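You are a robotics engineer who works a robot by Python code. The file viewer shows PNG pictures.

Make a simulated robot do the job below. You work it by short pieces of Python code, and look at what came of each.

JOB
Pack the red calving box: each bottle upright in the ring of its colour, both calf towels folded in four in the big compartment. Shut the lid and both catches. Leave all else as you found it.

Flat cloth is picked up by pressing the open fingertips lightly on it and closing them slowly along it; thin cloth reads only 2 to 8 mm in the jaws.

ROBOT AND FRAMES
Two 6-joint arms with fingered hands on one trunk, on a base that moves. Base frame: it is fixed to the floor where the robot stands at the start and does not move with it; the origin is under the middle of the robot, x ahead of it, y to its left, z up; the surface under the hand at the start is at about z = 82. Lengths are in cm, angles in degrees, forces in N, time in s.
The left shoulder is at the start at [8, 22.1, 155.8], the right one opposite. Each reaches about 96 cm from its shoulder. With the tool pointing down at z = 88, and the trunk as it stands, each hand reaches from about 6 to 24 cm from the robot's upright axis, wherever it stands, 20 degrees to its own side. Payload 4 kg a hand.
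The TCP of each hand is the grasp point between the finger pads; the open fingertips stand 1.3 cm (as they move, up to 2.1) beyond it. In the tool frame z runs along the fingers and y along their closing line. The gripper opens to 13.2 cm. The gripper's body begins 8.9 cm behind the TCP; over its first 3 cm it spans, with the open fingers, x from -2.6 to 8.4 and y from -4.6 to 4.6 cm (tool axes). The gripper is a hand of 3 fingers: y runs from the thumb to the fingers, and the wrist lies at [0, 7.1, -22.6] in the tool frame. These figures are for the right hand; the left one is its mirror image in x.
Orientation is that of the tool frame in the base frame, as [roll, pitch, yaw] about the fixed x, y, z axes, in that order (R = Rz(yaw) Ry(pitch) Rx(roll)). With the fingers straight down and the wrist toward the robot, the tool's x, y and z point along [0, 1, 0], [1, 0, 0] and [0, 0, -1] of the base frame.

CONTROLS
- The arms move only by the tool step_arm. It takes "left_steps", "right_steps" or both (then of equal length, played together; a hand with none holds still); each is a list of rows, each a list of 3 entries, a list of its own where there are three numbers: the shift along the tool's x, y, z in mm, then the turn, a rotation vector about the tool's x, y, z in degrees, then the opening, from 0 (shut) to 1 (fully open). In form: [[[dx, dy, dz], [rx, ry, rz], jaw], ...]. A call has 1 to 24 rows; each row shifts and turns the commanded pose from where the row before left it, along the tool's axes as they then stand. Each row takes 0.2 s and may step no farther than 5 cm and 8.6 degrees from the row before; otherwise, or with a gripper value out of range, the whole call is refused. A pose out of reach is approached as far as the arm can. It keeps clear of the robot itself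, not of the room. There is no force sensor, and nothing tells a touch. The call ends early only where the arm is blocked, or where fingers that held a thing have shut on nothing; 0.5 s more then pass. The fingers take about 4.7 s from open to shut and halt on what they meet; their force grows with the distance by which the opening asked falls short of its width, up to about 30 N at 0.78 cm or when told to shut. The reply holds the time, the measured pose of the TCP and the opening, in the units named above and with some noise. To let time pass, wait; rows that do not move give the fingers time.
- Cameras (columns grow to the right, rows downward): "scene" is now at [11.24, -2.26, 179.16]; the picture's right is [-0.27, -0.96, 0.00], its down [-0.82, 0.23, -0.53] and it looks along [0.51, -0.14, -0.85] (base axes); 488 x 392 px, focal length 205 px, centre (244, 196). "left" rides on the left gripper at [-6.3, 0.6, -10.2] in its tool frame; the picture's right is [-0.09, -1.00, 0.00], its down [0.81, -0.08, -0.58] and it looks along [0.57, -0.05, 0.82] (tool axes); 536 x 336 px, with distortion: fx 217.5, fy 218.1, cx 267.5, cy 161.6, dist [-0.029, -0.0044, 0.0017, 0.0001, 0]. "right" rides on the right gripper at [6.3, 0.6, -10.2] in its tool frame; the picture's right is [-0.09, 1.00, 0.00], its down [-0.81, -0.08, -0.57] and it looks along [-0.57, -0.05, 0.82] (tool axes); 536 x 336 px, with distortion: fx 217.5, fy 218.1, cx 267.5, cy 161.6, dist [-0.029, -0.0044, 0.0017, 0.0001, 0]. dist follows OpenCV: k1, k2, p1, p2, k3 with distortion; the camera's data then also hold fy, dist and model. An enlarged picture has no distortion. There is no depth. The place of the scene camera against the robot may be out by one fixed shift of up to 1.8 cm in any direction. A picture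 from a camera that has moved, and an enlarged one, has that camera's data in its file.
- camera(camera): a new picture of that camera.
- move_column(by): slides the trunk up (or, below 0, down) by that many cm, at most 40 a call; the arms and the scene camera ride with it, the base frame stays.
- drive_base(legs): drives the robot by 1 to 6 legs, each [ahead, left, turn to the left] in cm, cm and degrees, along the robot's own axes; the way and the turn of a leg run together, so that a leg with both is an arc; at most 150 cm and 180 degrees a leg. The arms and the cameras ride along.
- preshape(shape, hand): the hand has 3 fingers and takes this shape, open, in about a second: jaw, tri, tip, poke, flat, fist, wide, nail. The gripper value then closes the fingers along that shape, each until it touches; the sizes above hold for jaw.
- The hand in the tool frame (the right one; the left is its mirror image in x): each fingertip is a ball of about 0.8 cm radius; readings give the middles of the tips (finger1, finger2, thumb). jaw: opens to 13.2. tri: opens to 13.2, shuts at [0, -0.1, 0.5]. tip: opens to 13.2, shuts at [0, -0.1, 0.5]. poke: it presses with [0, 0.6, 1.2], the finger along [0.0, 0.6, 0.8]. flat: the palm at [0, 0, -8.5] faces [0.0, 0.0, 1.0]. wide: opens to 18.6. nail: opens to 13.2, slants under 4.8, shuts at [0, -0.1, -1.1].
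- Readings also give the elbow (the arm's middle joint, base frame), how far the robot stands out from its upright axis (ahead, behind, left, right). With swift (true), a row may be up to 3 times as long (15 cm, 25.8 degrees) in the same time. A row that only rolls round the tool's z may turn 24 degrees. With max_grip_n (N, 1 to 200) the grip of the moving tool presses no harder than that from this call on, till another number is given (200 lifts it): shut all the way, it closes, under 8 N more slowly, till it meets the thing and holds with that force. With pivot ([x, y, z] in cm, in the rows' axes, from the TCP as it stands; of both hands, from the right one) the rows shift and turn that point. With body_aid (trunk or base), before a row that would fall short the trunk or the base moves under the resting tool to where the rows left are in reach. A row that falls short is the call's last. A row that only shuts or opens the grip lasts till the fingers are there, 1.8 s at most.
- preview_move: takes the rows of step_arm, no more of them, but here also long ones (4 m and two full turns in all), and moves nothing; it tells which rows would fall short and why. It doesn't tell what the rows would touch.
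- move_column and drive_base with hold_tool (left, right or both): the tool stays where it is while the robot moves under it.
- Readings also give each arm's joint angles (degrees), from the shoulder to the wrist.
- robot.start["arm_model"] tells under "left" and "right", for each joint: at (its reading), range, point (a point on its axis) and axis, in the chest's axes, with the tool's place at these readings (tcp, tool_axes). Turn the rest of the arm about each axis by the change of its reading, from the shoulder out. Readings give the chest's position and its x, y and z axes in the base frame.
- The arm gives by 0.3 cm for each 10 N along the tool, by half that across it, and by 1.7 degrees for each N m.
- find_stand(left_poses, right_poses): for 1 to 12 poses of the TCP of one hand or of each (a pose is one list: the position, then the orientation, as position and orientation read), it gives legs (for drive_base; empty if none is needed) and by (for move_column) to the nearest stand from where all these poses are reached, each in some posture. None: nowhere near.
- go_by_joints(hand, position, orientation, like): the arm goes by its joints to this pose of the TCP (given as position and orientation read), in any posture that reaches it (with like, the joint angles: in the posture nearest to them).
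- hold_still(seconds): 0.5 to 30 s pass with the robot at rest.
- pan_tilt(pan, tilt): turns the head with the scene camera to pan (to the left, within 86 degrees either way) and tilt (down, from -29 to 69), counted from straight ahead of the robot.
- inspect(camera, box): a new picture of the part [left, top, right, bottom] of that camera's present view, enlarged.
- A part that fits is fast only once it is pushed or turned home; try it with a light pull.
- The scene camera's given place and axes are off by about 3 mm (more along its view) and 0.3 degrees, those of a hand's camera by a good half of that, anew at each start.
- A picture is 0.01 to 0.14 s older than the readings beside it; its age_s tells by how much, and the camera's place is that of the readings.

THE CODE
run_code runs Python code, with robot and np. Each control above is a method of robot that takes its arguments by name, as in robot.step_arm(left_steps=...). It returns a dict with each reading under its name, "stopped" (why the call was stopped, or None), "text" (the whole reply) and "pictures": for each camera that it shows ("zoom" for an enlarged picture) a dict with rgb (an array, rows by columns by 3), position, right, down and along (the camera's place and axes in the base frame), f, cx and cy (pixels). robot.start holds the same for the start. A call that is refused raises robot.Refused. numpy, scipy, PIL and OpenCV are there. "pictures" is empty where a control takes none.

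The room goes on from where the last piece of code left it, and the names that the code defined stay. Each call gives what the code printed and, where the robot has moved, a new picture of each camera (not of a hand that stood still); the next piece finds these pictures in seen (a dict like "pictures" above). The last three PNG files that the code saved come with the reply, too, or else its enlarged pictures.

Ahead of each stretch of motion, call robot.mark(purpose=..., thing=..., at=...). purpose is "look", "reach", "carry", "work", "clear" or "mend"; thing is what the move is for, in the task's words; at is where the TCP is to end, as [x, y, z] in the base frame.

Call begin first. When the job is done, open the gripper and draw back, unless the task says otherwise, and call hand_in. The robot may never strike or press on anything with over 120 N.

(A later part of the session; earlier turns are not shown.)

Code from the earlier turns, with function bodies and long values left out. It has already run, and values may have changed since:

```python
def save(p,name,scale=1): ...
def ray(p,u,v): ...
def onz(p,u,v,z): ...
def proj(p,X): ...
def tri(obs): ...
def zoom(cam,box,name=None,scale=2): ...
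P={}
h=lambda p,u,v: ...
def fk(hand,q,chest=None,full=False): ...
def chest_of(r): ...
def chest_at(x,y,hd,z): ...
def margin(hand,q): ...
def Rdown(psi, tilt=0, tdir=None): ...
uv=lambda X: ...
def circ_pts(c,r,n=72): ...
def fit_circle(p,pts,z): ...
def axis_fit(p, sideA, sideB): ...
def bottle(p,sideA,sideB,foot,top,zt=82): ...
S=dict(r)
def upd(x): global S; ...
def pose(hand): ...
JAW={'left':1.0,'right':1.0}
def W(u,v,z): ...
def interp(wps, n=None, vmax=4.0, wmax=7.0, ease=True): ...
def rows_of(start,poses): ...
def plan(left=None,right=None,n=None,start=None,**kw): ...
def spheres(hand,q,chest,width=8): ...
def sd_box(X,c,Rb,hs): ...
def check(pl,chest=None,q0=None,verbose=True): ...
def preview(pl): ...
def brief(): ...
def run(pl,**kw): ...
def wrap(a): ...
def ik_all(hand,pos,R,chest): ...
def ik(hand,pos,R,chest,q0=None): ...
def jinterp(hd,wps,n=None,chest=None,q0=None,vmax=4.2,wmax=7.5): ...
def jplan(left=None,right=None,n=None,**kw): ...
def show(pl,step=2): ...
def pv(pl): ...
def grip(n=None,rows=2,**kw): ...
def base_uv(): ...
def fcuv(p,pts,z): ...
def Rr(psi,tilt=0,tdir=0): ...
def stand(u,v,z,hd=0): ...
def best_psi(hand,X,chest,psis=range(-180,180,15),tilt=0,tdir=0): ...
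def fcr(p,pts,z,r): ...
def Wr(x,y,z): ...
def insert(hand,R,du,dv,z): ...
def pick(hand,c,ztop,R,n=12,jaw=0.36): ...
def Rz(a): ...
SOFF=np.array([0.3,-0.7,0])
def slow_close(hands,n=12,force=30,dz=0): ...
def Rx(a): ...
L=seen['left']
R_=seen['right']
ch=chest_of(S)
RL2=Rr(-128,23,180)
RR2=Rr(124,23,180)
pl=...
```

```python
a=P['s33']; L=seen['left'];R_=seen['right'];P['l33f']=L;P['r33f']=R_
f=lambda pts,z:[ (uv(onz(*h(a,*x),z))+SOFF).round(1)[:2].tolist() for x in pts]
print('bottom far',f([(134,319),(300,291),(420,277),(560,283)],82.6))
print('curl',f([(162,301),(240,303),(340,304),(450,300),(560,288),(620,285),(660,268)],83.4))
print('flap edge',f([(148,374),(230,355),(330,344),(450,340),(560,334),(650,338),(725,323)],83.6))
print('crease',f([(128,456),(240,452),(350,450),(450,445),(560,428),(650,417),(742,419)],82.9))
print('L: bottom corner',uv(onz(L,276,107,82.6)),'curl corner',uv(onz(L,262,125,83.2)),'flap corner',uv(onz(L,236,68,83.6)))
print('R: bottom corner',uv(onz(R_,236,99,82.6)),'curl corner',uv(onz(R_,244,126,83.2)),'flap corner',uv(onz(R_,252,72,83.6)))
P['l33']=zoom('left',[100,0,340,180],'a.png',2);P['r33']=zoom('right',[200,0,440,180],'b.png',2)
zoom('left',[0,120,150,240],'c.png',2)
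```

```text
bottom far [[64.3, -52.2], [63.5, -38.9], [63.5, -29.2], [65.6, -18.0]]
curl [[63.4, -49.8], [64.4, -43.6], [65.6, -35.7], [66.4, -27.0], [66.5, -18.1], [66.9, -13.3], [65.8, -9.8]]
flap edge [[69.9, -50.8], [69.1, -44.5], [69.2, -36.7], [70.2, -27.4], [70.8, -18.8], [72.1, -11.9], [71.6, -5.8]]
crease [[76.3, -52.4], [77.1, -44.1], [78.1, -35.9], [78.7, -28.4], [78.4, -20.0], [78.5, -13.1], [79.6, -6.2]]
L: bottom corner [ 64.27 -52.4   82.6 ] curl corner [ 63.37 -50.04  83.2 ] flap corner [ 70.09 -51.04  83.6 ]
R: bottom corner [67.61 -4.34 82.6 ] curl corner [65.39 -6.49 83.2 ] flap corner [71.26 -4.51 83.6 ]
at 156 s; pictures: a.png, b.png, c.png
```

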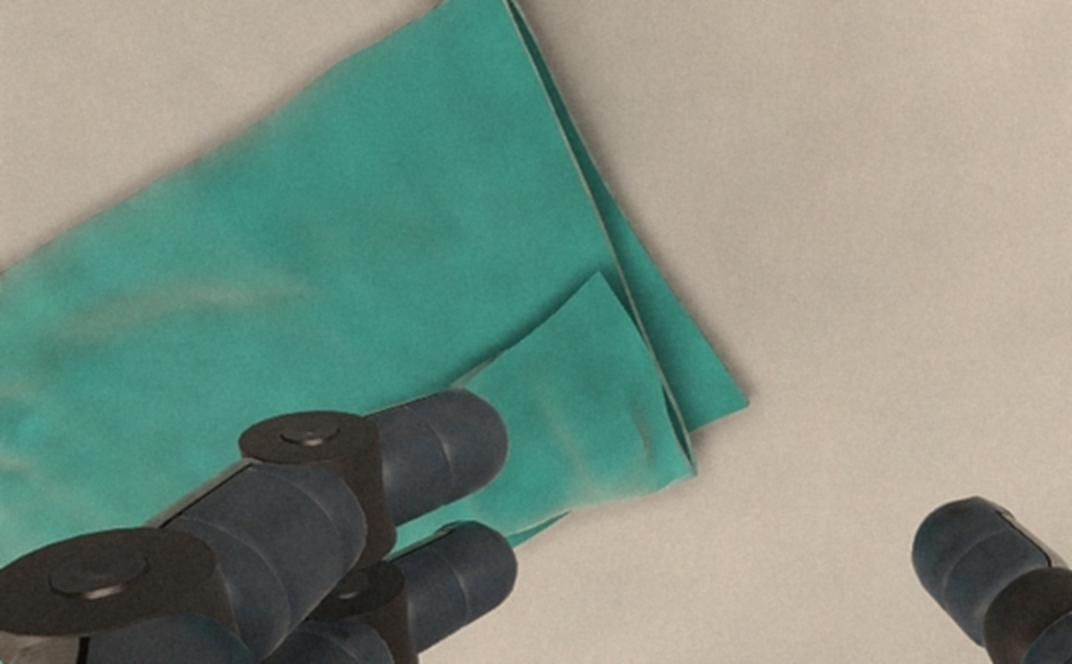

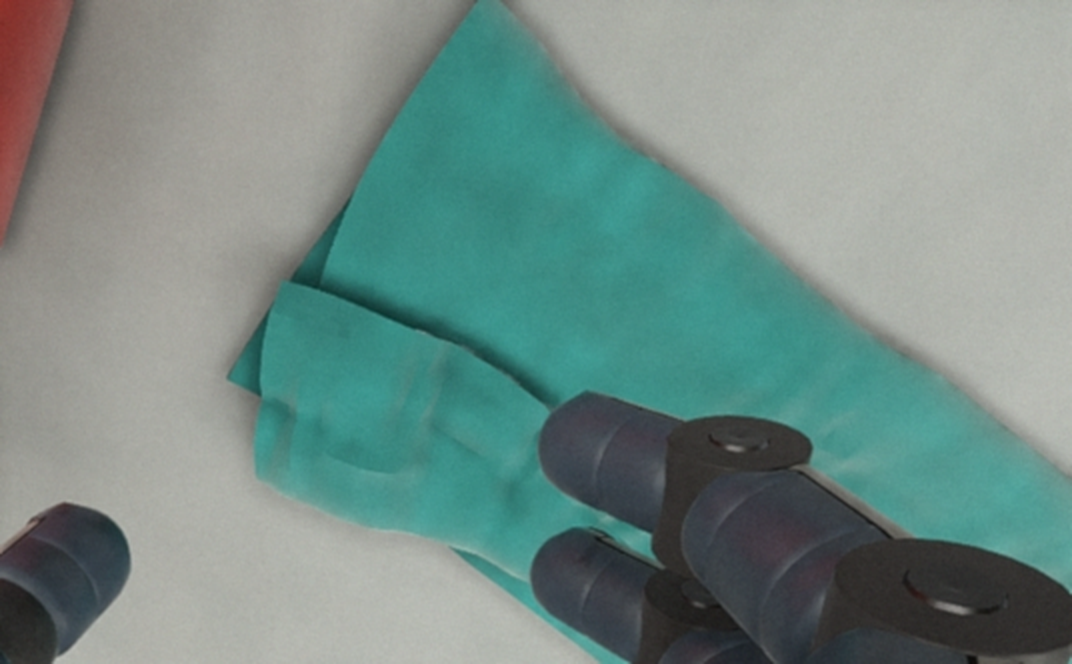

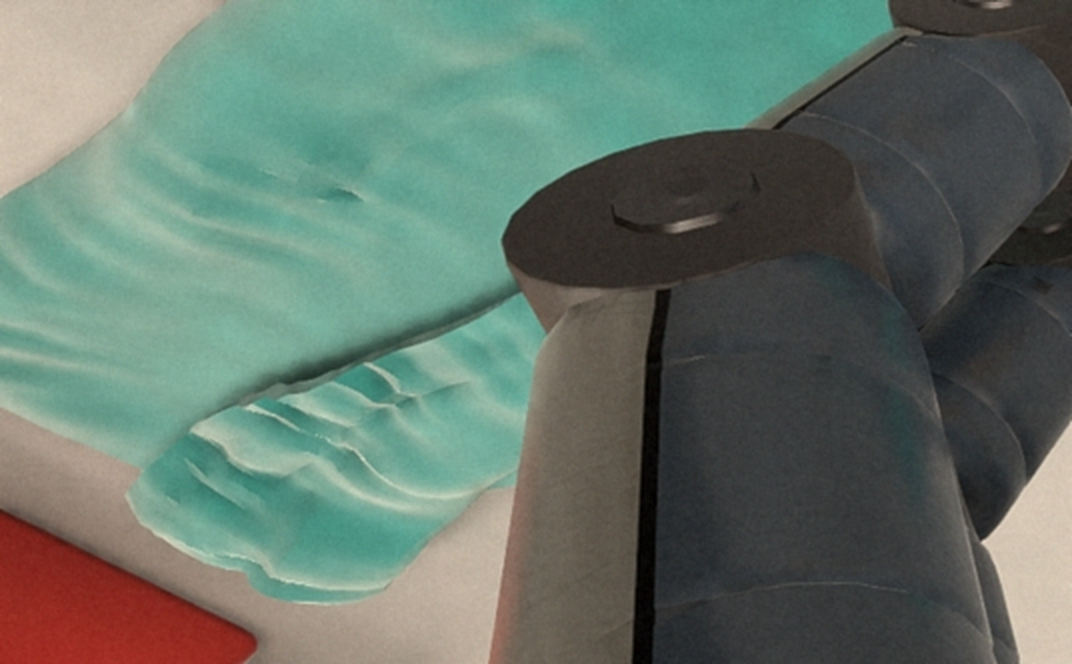

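```python
RL=Rr(-84)@Rx(-0.5);RR=Rr(96)@Rx(-0.5)
gL=W(68.3,-46.0,84.4); gR=W(70.5,-9.4,84.4)
pl=plan(left=[(gL+[0,0,2.5],RL,0.48),(gL,RL,0.48)],right=[(gR+[0,0,2.5],RR,0.48),(gR,RR,0.48)],vmax=2.5); check(pl)
CMD={}
def press(hands,want=0.13,step=0.25,maxn=5):
    # sink in small steps till the arm gives by 'want'
    for k in range(maxn):
        e={hd:S[hd+'_position'][2]-CMD[hd] for hd in hands}; print({hd:(round(S[hd+'_position'][2],2),round(e[hd],2),S[hd+'_width']) for hd in hands})
        todo=[hd for hd in hands if e[hd]<want]
        if not todo: return
        st={}
        for hd in todo:
            d=step if e[hd]<0.06 else step*0.6
            st[hd+'_steps']=[[(pose(hd)[1].T@np.array([0,0,-d*10])).round(3).tolist(),[0,0,0],JAW[hd]]]; CMD[hd]-=d
        upd(robot.step_arm(**st))
if pv(pl):
    robot.mark(purpose='mend',thing='teal calf towel',at=gL.tolist())
    run(pl); CMD={'left':84.4,'right':84.4}
    print(S['left_fingertips'],S['right_fingertips'],S['left_width'],S['right_width'])
    P['l34']=zoom('left',[120,50,420,260],'a.png',2)
    P['r34']=zoom('right',[120,50,420,260],'b.png',2)
```

```text
left 8 rows ikerr 0.00 margin 14 jump 8 q [-13.  26.   0.  58. -37. -97. -71.] {'table': (4.1, 'hand(0, 3.984, -4.5)', 7), 'box': (40.1, 'wrist', 7), 'lid': (37.2, 'wrist', 7)}
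right 8 rows ikerr 0.00 margin 20 jump 7 q [-10.  18.   0.  71. -39. -91. -86.] {'table': (4.1, 'hand(0, 3.984, -4.5)', 7), 'box': (7.0, 'hand(0, -3.984, -4.5)', 6), 'lid': (6.6, 'hand(0, -4.043032165930518, -4.5)', 0)}
preview ok
left err [-0.03 -0.04  0.17] 0.5 deg
right err [0.01 0.02 0.11] 0.2 deg
[[-1.14, 4.02, 0.42], [1.18, 3.97, 0.53], [-0.07, -4.09, 0.35]] [[1.24, 4.05, 0.51], [-1.27, 4.02, 0.48], [0.05, -4.14, 0.39]] 6.4 6.34
at 159 s; pictures: scene, right, left, a.png, b.png
```

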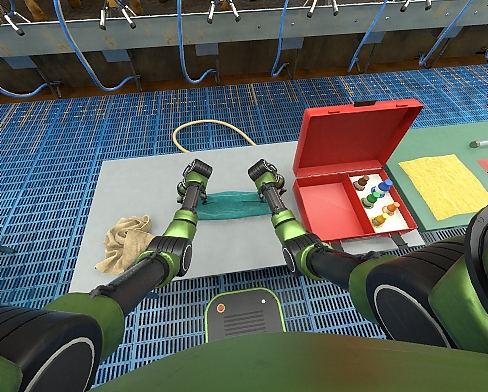

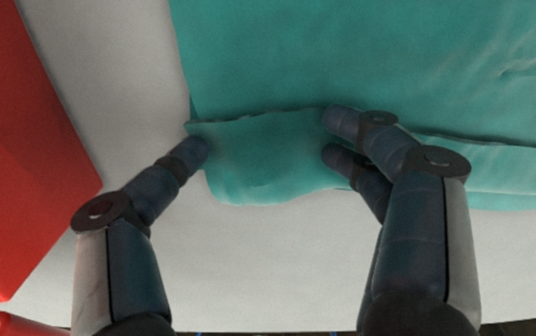

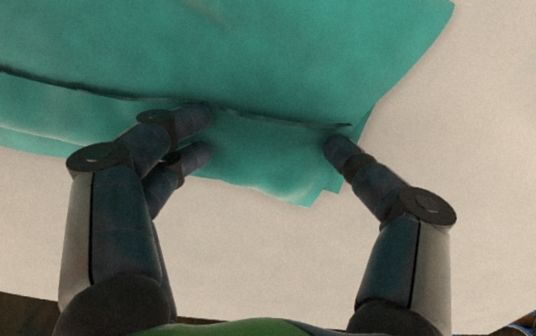

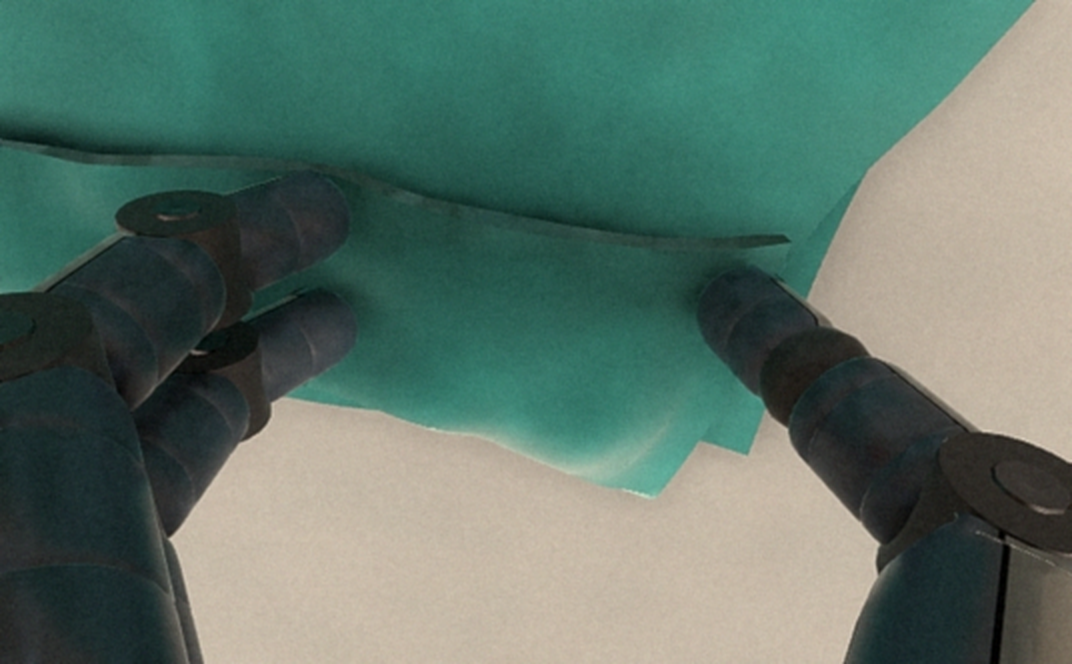

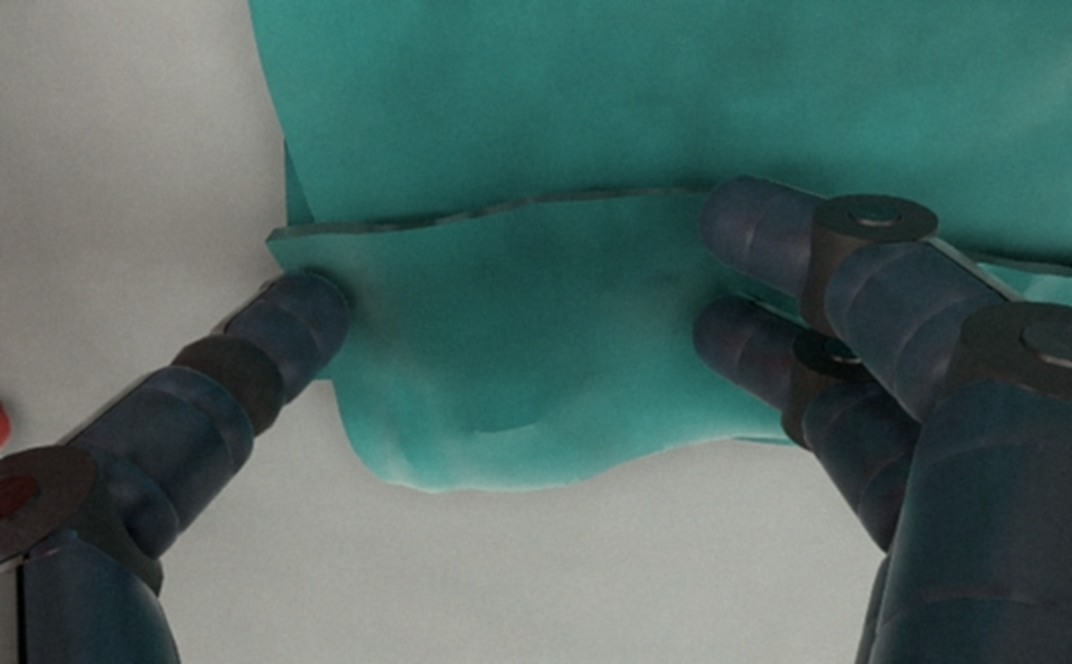

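```python
grip(200,rows=2,left=0,right=0); print(S['left_fingertips'],S['right_fingertips']); brief()
P['l35']=zoom('left',[120,50,420,260],'a.png',2)
P['r35']=zoom('right',[120,50,420,260],'b.png',2)
```

```text
grip {'left': 0.98, 'right': 0.67} None
[[-1.14, 1.56, 0.61], [1.23, 1.8, 0.49], [-0.03, -0.64, 0.25]] [[1.23, 1.61, 0.43], [-1.2, 1.67, 0.5], [-0.03, -0.53, 0.24]]
t 161.9 stopped None base [130.15, -14.08, -173.2] chest z 146.37
  left uvz [ 68.3  -45.94  84.56] ori [179.4, -0.3, -167.5] w 0.98 q [-14.  25.   0.  61. -37. -98. -72.]
  right uvz [70.53 -9.51 84.53] ori [179.2, -0.1, 12.7] w 0.67 q [-10.  17.   0.  72. -39. -92. -86.]
at 162 s; pictures: scene, right, left, a.png, b.png
```

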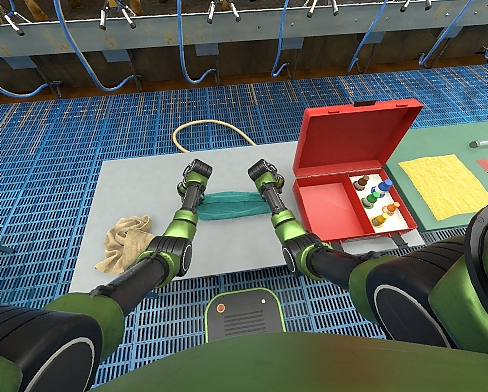

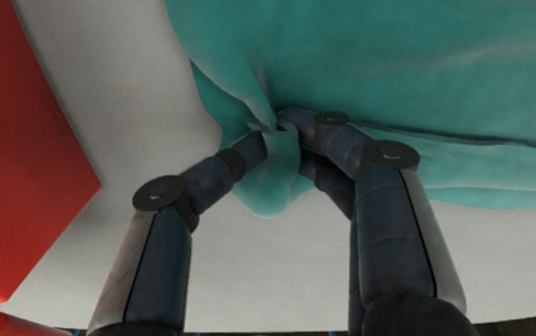

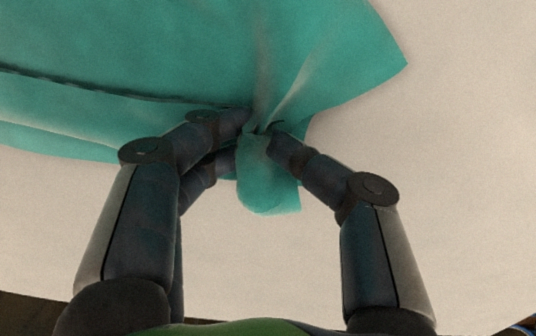

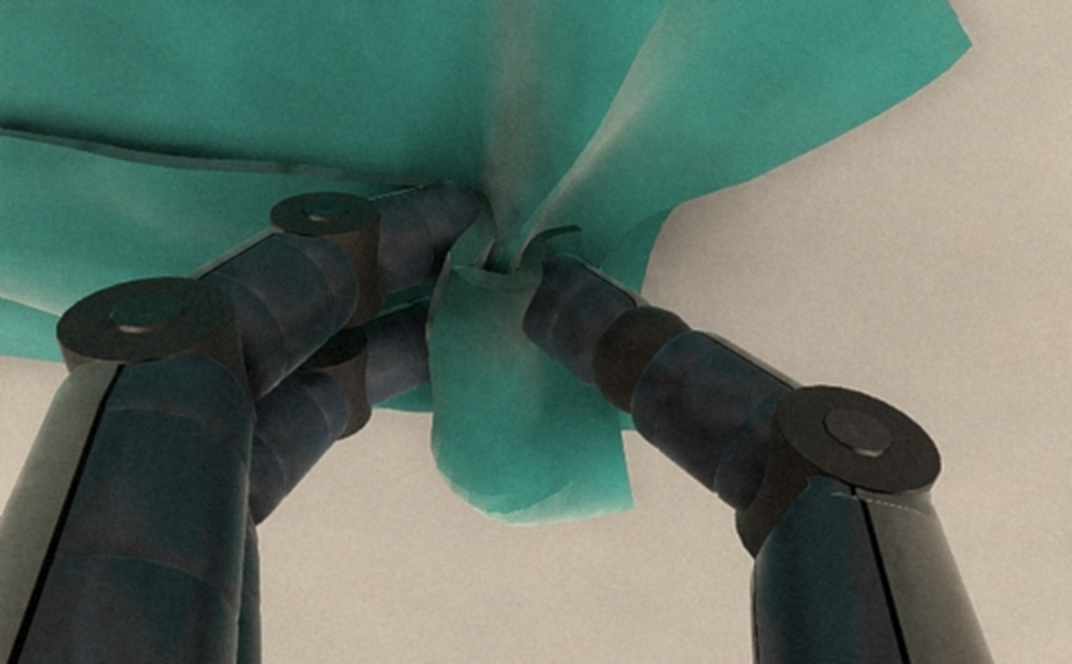

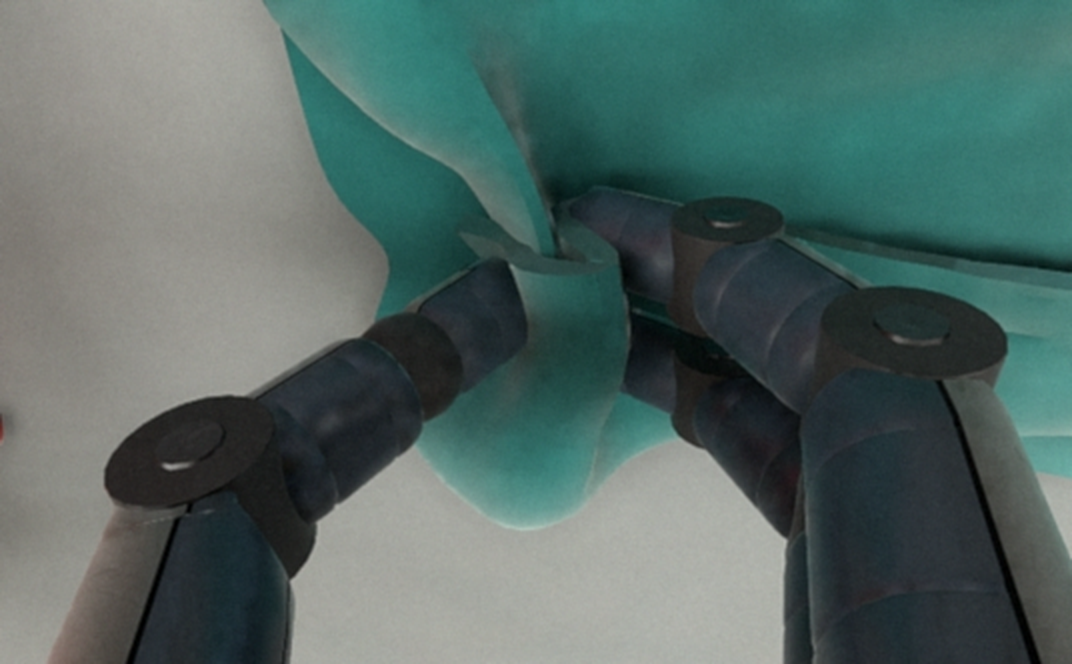

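```python
pL,RL0=pose('left');pR,RR0=pose('right')
pl=plan(left=[(W(71.5,-46.2,87),RL0,0),(W(78,-46.5,86.2),Rr(-95),0)],right=[(W(73.7,-9.4,87),RR0,0),(W(80.2,-9.3,86.2),Rr(100),0)],vmax=2.5); check(pl)
if pv(pl):
    robot.mark(purpose='mend',thing='teal calf towel',at=W(78,-46.5,86.2).tolist())
    run(pl); brief()
    P['s36']=zoom('scene',[160,160,320,260],'a.png',2)
```

```text
left 6 rows ikerr 0.00 margin 12 jump 7 q [ -16.    7.    0.   88.  -40. -101.  -84.] {'table': (5.4, 'hand(0, 2.4, -4.5)', 0), 'box': (40.6, 'wrist', 0), 'lid': (37.4, 'wrist', 0)}
right 6 rows ikerr 0.00 margin 18 jump 6 q [-13.   1.   0.  94. -40. -96. -91.] {'table': (5.4, 'hand(0, 2.4, -4.5)', 0), 'box': (8.3, 'hand(0, -3, -9)', 0), 'lid': (9.0, 'hand(0, -3, -9)', 0)}
preview ok
left err [ 0.01  0.1  -0.11] 0.6 deg
right err [-0.08 -0.11 -0.14] 0.5 deg
t 163.7 stopped None base [130.15, -14.08, -173.2] chest z 146.37
  left uvz [ 78.01 -46.4   86.09] ori [179.7, 0.1, -177.8] w 1.01 q [ -16.    6.    0.   89.  -40. -102.  -84.]
  right uvz [80.12 -9.41 86.06] ori [179.7, 0.4, 16.6] w 0.66 q [-13.   1.   0.  95. -40. -96. -91.]
at 164 s; pictures: scene, right, left, a.png
```

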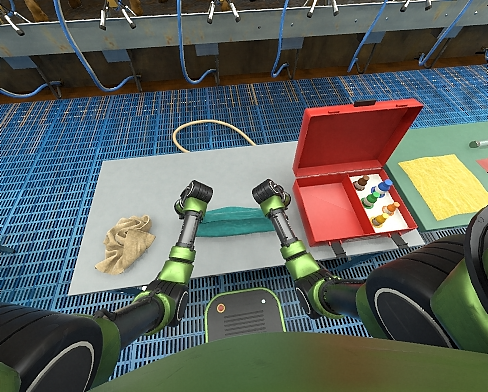

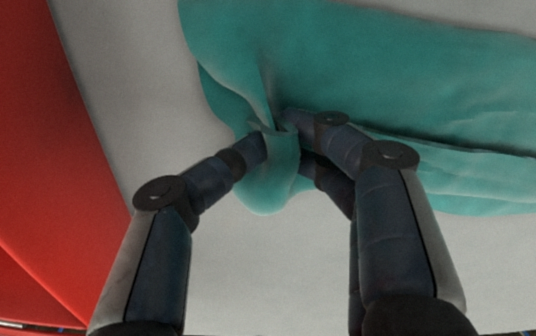

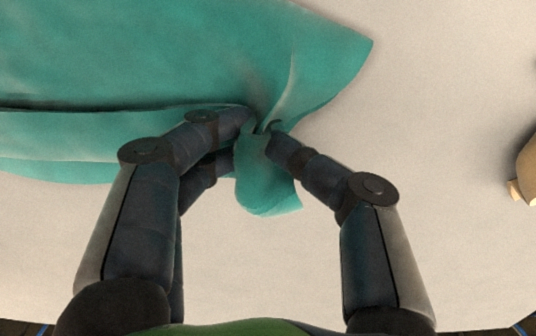

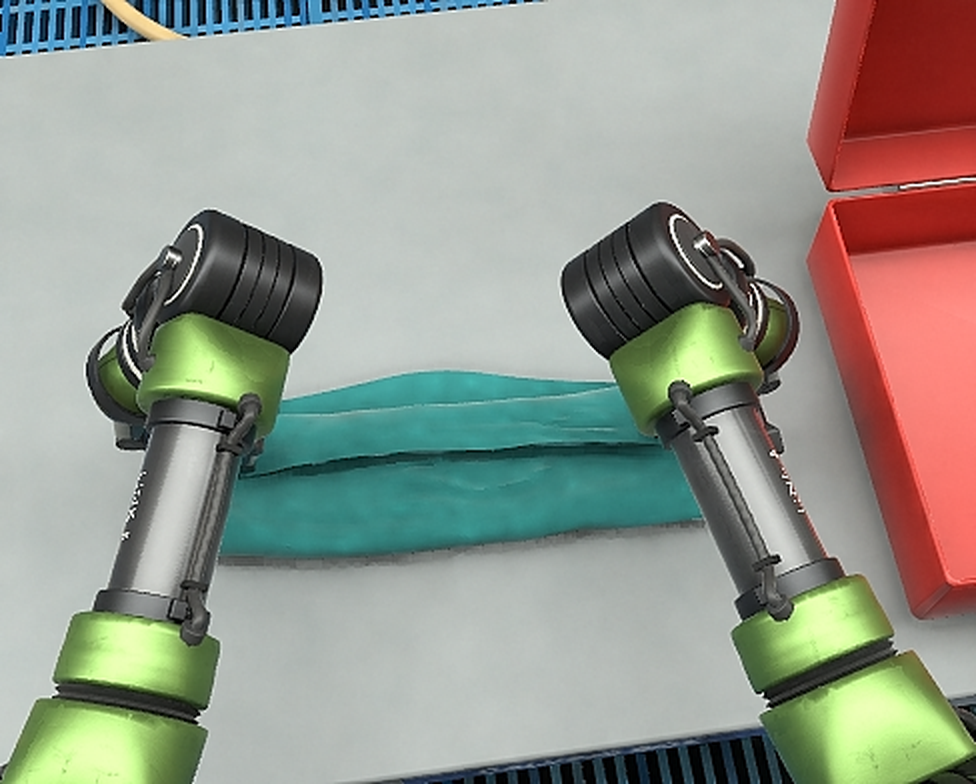

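```python
pl=plan(left=[(W(79,-47,97),Rr(-112),0)],right=[(W(80.5,-9.3,97),Rr(112),0)],vmax=3); check(pl)
if pv(pl):
    run(pl); brief()
    P['s37']=zoom('scene',[160,160,320,260],'a.png',2)
```

```text
left 5 rows ikerr 0.00 margin 11 jump 6 q [ -16.    4.    0.  109.  -41. -104. -110.] {'table': (7.4, 'hand(0, 2.4, -4.5)', 0), 'box': (41.8, 'wrist', 0), 'lid': (40.2, 'wrist', 0)}
right 5 rows ikerr 0.00 margin 12 jump 5 q [ -13.    1.    0.  113.  -41. -103. -112.] {'table': (7.4, 'hand(0, 2.4, -4.5)', 0), 'box': (8.8, 'hand(0, -2.4, -4.5)', 0), 'lid': (15.2, 'hand(0, -3, -9)', 0)}
preview ok
left err [ 0.01  0.21 -0.08] 0.1 deg
right err [ 0.05 -0.18 -0.08] 0.3 deg
t 165.3 stopped None base [130.15, -14.08, -173.2] chest z 146.37
  left uvz [ 79.01 -46.79  96.92] ori [-179.9, 0.0, 164.7] w 0.98 q [ -17.    4.    0.  110.  -42. -105. -110.]
  right uvz [80.55 -9.48 96.92] ori [179.9, -0.3, 28.7] w 0.62 q [ -14.    1.    0.  114.  -41. -104. -112.]
at 166 s; pictures: scene, right, left, a.png
```

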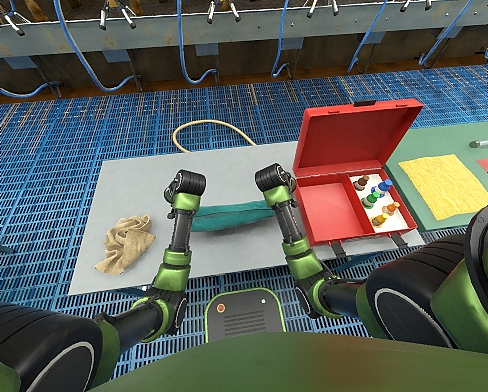

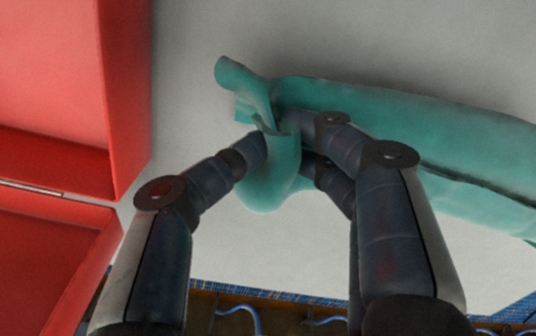

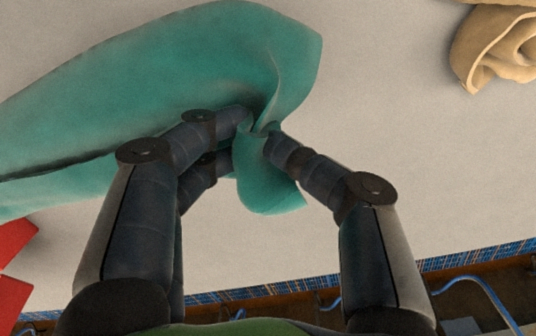

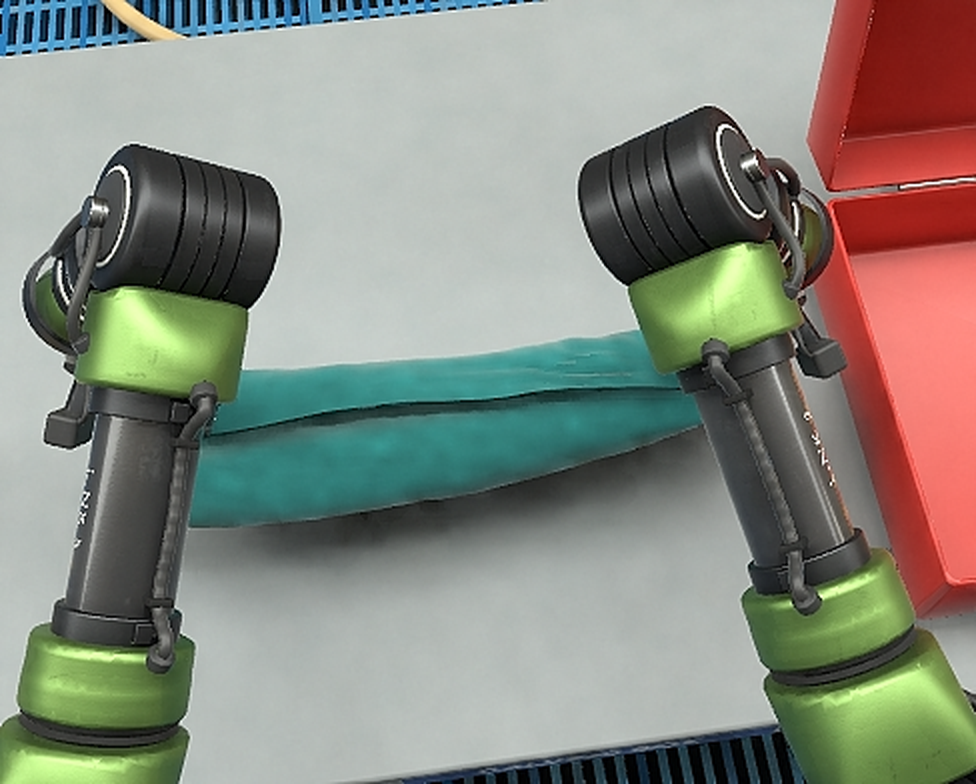

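```python
zoom('right',[190,35,370,165],'a.png',2); zoom('left',[0,60,200,260],'b.png',2); zoom('right',[376,90,536,270],'c.png',2)
```

```text
at 166 s; pictures: a.png, b.png, c.png
```

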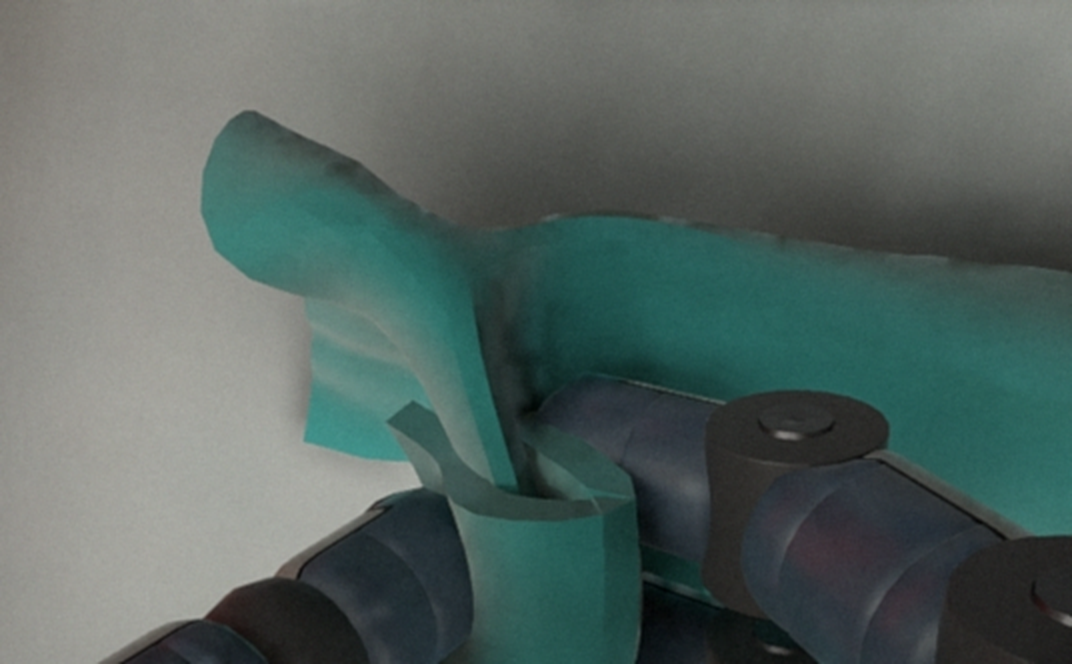

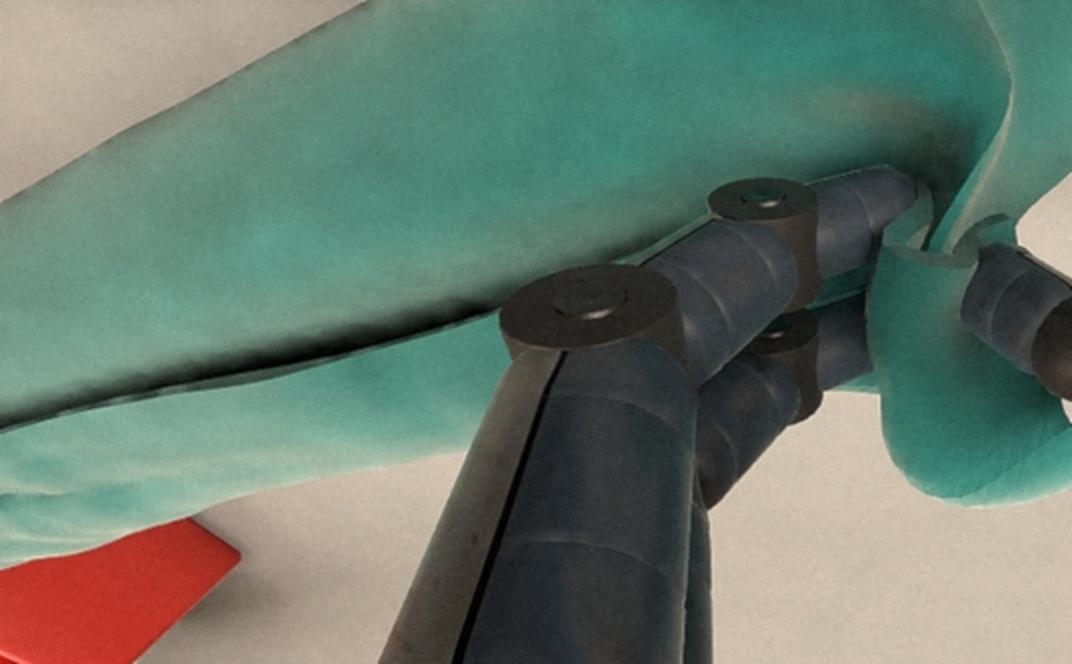

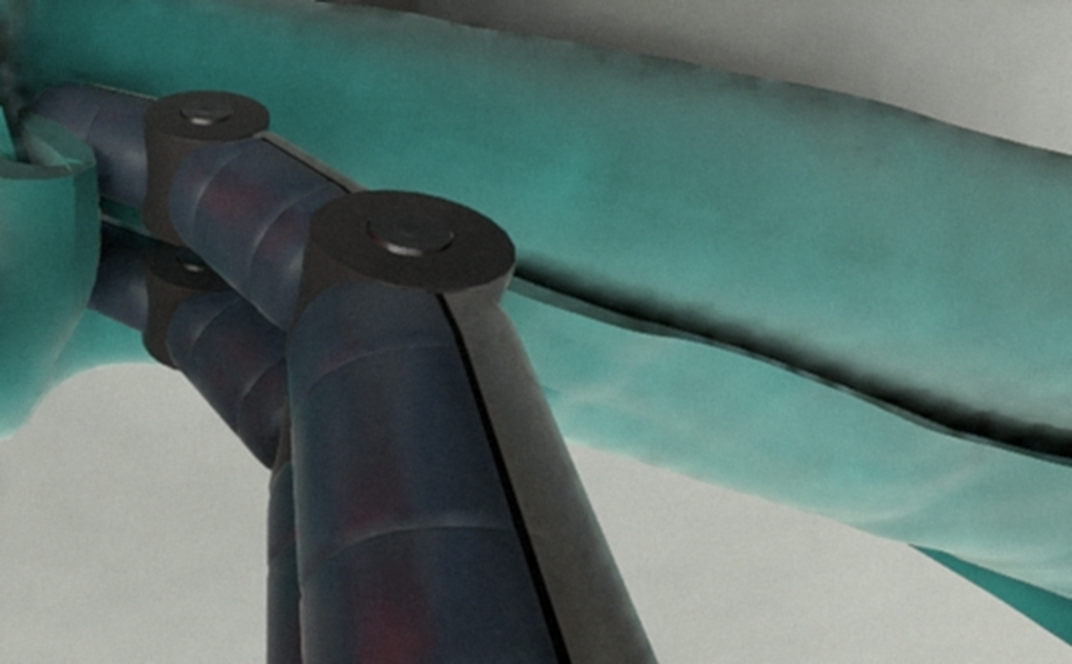

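```python
grip(rows=2,left=0.115); print(S['left_fingertips'])
P['s38']=zoom('scene',[160,160,320,260],'a.png',2)
```

```text
grip {'left': 1.54} None
[[-1.18, 1.62, 0.51], [1.2, 1.5, 0.52], [-0.02, -1.78, 0.38]]
at 168 s; pictures: scene, left, a.png
```

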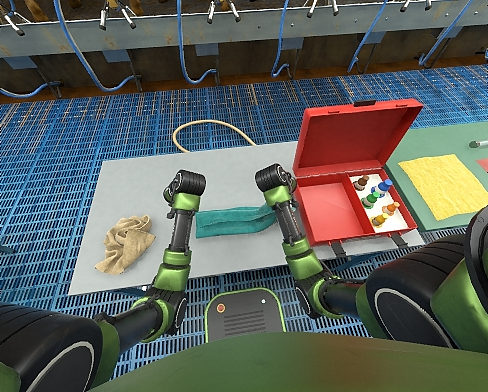

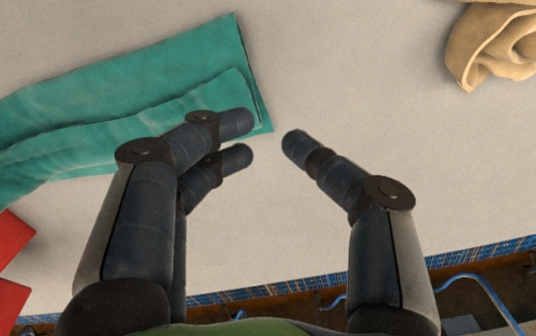

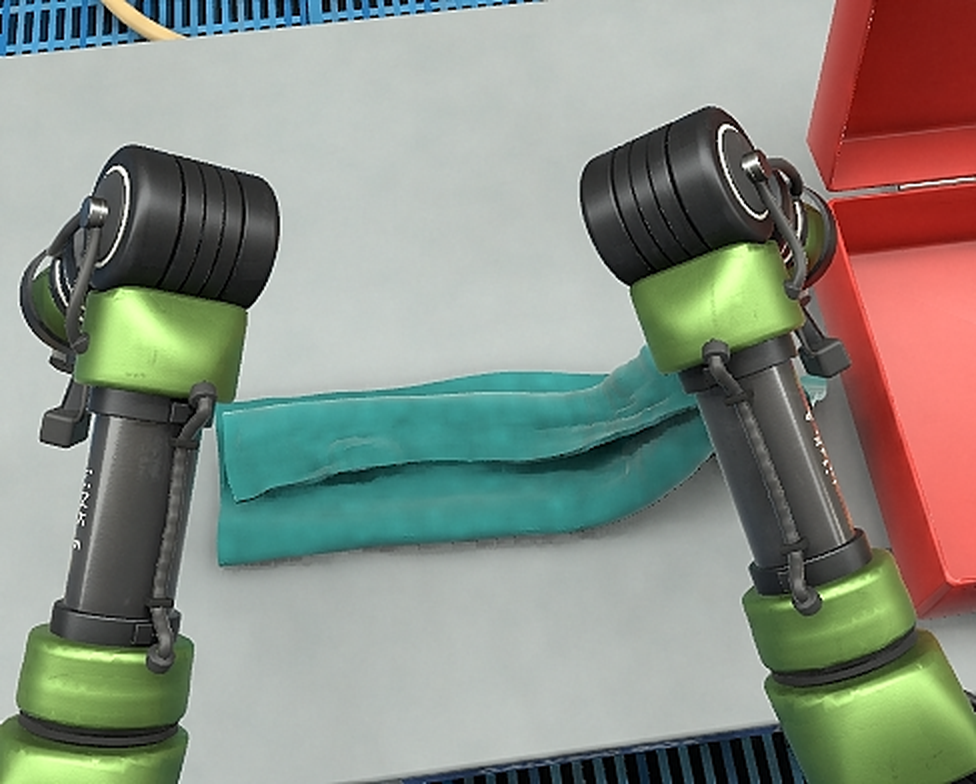

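```python
a=P['s38']; L=seen['left']
print('left crease',uv(onz(L,234,11,83)),'flap',uv(onz(L,237,66,83.5)),'bottom',uv(onz(L,273,131,82.6)), f([(218,565),(400,545),(580,529)],83),f([(237,502),(350,465),(530,462)],83.5))
pR,RR0=pose('right')
pl=plan(right=[(W(81.5,-8.5,91),Rr(105),0),(W(81.5,-8.0,85.5),Rr(98),0)],vmax=2.5); check(pl)
run(pl)
grip(rows=1,right=0.3)
pl=plan(right=[(W(82,-8.5,89),Rr(100),0.4),(W(86.5,-9.5,92),Rr(103),0.5)],left=[(W(81,-45,94),Rr(-105),0.35),(W(85,-42.5,92),Rr(-100),0.5)],vmax=2.0); check(pl)
run(pl); brief()
P['s39']=zoom('scene',[160,170,320,270],'a.png',2)
```

```text
left crease [ 85.92 -46.12  83.  ] flap [ 81.4  -44.72  83.5 ] bottom [ 72.75 -46.07  82.6 ] [[85.8, -45.9], [86.1, -32.9], [86.7, -19.8]] [[81.4, -44.3], [79.6, -35.9], [81.2, -22.7]]
right 6 rows ikerr 0.00 margin 13 jump 4 q [-11.  -0.   0.  95. -40. -96. -90.] {'table': (5.2, 'hand(0, 2.4, -4.5)', 5), 'box': (7.0, 'hand(0, -3, -9)', 5), 'lid': (15.5, 'hand(0, -3, -9)', 5)}
right err [-0.09  0.01  0.05] 0.4 deg
grip {'right': 4.08} None
left 6 rows ikerr 0.00 margin 3 jump 5 q [ -26.   -1.    0.  107.  -42. -112.  -89.] {'table': (11.7, 'hand(0, 4.05, -4.5)', 5), 'box': (39.9, 'hand(0, 4.05, -4.5)', 5), 'lid': (39.9, 'wrist', 5)}
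right 6 rows ikerr 0.00 margin 11 jump 4 q [ -16.   -8.    0.  113.  -41. -104.  -98.] {'table': (6.4, 'hand(0, 3.489401100290599, -4.5)', 0), 'box': (6.4, 'hand(0, -3.489401100290599, -4.5)', 0), 'lid': (15.6, 'hand(0, -3.489401100290599, -4.5)', 0)}
left err [ 0.02 -0.04  0.02] 0.3 deg
right err [-0.    0.04  0.06] 0.2 deg
t 172.2 stopped None base [130.15, -14.08, -173.2] chest z 146.37
  left uvz [ 85.02 -42.54  92.02] ori [-179.9, 0.0, 176.4] w 6.54 q [ -26.   -2.    0.  108.  -42. -112.  -89.]
  right uvz [86.5  -9.46 92.06] ori [-179.9, 0.0, 19.5] w 6.5 q [ -16.   -8.    0.  114.  -42. -105.  -98.]
at 172 s; pictures: scene, right, left, a.png
```

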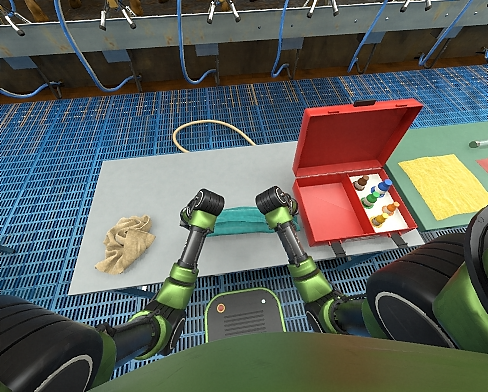

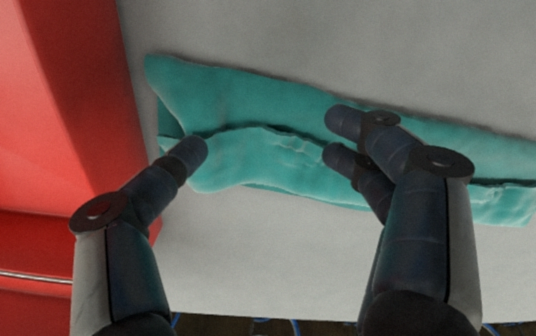

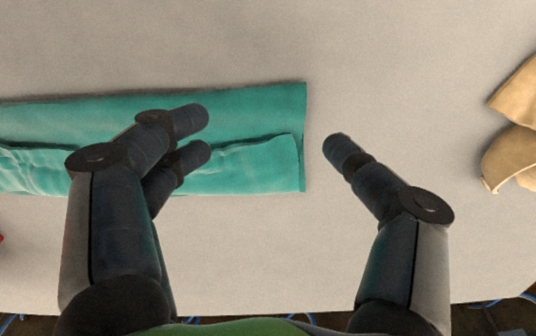

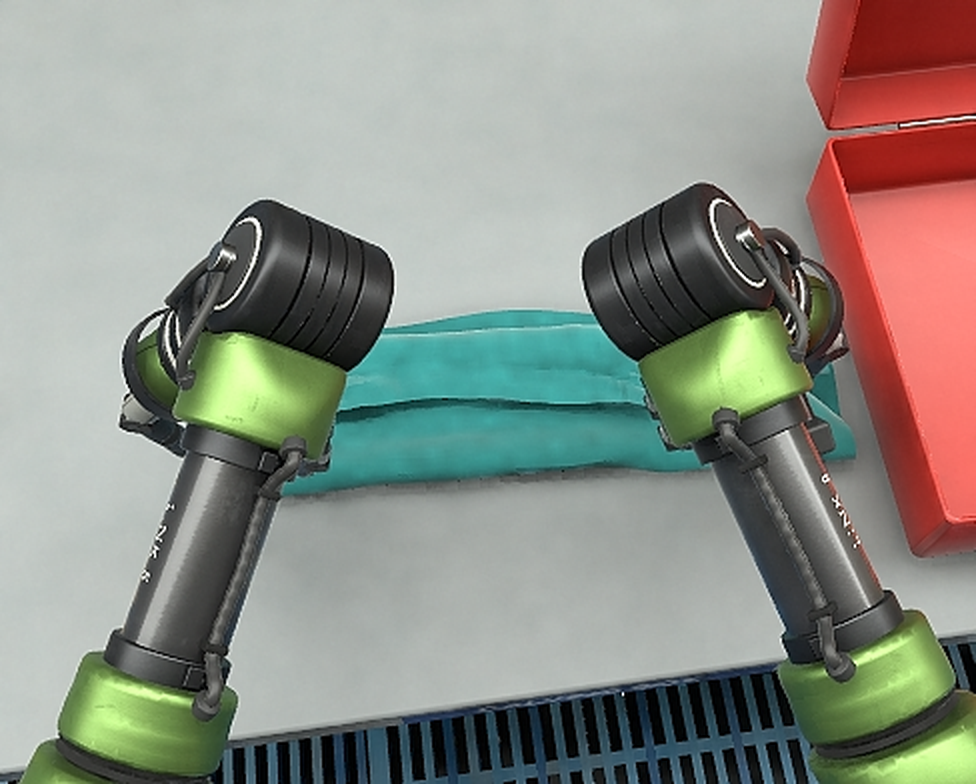

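```python
L=seen['left'];R_=seen['right']
g=lambda p,pts,z:[uv(onz(p,*x,z)).round(1)[:2].tolist() for x in pts]
print('L crease',g(L,[(306,81),(260,84),(200,90),(100,95)],82.9),'flap',g(L,[(292,134),(250,138),(215,147)],83.5))
print('R crease',g(R_,[(146,54),(200,64),(260,75),(320,90),(400,109)],83.0),'flap',g(R_,[(200,137),(240,127),(270,128),(320,143)],83.7),'bottom corner',g(R_,[(158,150)],82.6),'box',g(R_,[(116,0),(165,220)],82.3))
```

```text
L crease [[86.0, -46.0], [86.1, -42.0], [86.1, -36.6], [86.6, -27.3]] flap [[81.3, -44.6], [81.2, -40.5], [80.5, -36.8]]
R crease [[88.6, 0.9], [88.4, -3.5], [88.1, -8.6], [87.6, -14.0], [86.9, -21.9]] flap [[81.8, -3.4], [83.4, -7.2], [83.7, -10.0], [82.7, -15.1]] bottom corner [[79.0, 1.5]] box [[92.1, 2.9], [67.0, 2.5]]
at 172 s; pictures: none, as the robot has not moved
```

```python
RL=Rr(-95)@Rx(-0.5);RR=Rr(90)@Rx(-0.5)
gL=W(84.9,-41.3,83.95); gR=W(87.1,-6.8,83.95)
pl=plan(left=[(gL+[0,0,2.5],RL,0.48),(gL,RL,0.48)],right=[(gR+[0,0,2.5],RR,0.48),(gR,RR,0.48)],vmax=2.5); check(pl)
if pv(pl):
    robot.mark(purpose='mend',thing='teal calf towel',at=gL.tolist())
    run(pl); CMD={'left':83.95,'right':83.95}; press(['left','right'],want=0.1)
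    grip(200,rows=2,left=0,right=0); print(S['left_fingertips'],S['right_fingertips'])
    P['l40']=zoom('left',[120,50,420,260],'a.png',2)
    P['r40']=zoom('right',[120,50,420,260],'b.png',2)
```

```text
left 5 rows ikerr 0.00 margin 4 jump 4 q [ -26.    0.    0.   92.  -38. -105.  -75.] {'table': (3.7, 'hand(0, 3.984, -4.5)', 4), 'box': (35.6, 'wrist', 4), 'lid': (38.1, 'wrist', 4)}
right 5 rows ikerr 0.00 margin 11 jump 5 q [-11.  -8.   0. 100. -39. -99. -83.] {'table': (3.7, 'hand(0, 3.984, -4.5)', 4), 'box': (4.4, 'hand(0, -3.984, -4.5)', 3), 'lid': (19.9, 'hand(0, 0, -13)', 4)}
preview ok
left err [-0.01  0.11  0.13] 0.4 deg
right err [ 0.06 -0.07  0.07] 0.0 deg
{'left': (84.08, 0.13, 6.38), 'right': (84.02, 0.07, 6.38)}
{'left': (84.02, 0.07, 6.38), 'right': (83.95, 0.15, 6.37)}
{'left': (83.99, 0.19, 6.38), 'right': (83.98, 0.18, 6.4)}
grip {'left': 0.29, 'right': 0.94} None
[[-1.2, -0.16, 0.41], [1.14, 2.41, 0.37], [0.08, 0.4, -0.07]] [[1.16, 0.79, 0.59], [-1.21, 1.93, 0.34], [0.06, -0.91, 0.21]]
at 179 s; pictures: scene, right, left, a.png, b.png
```

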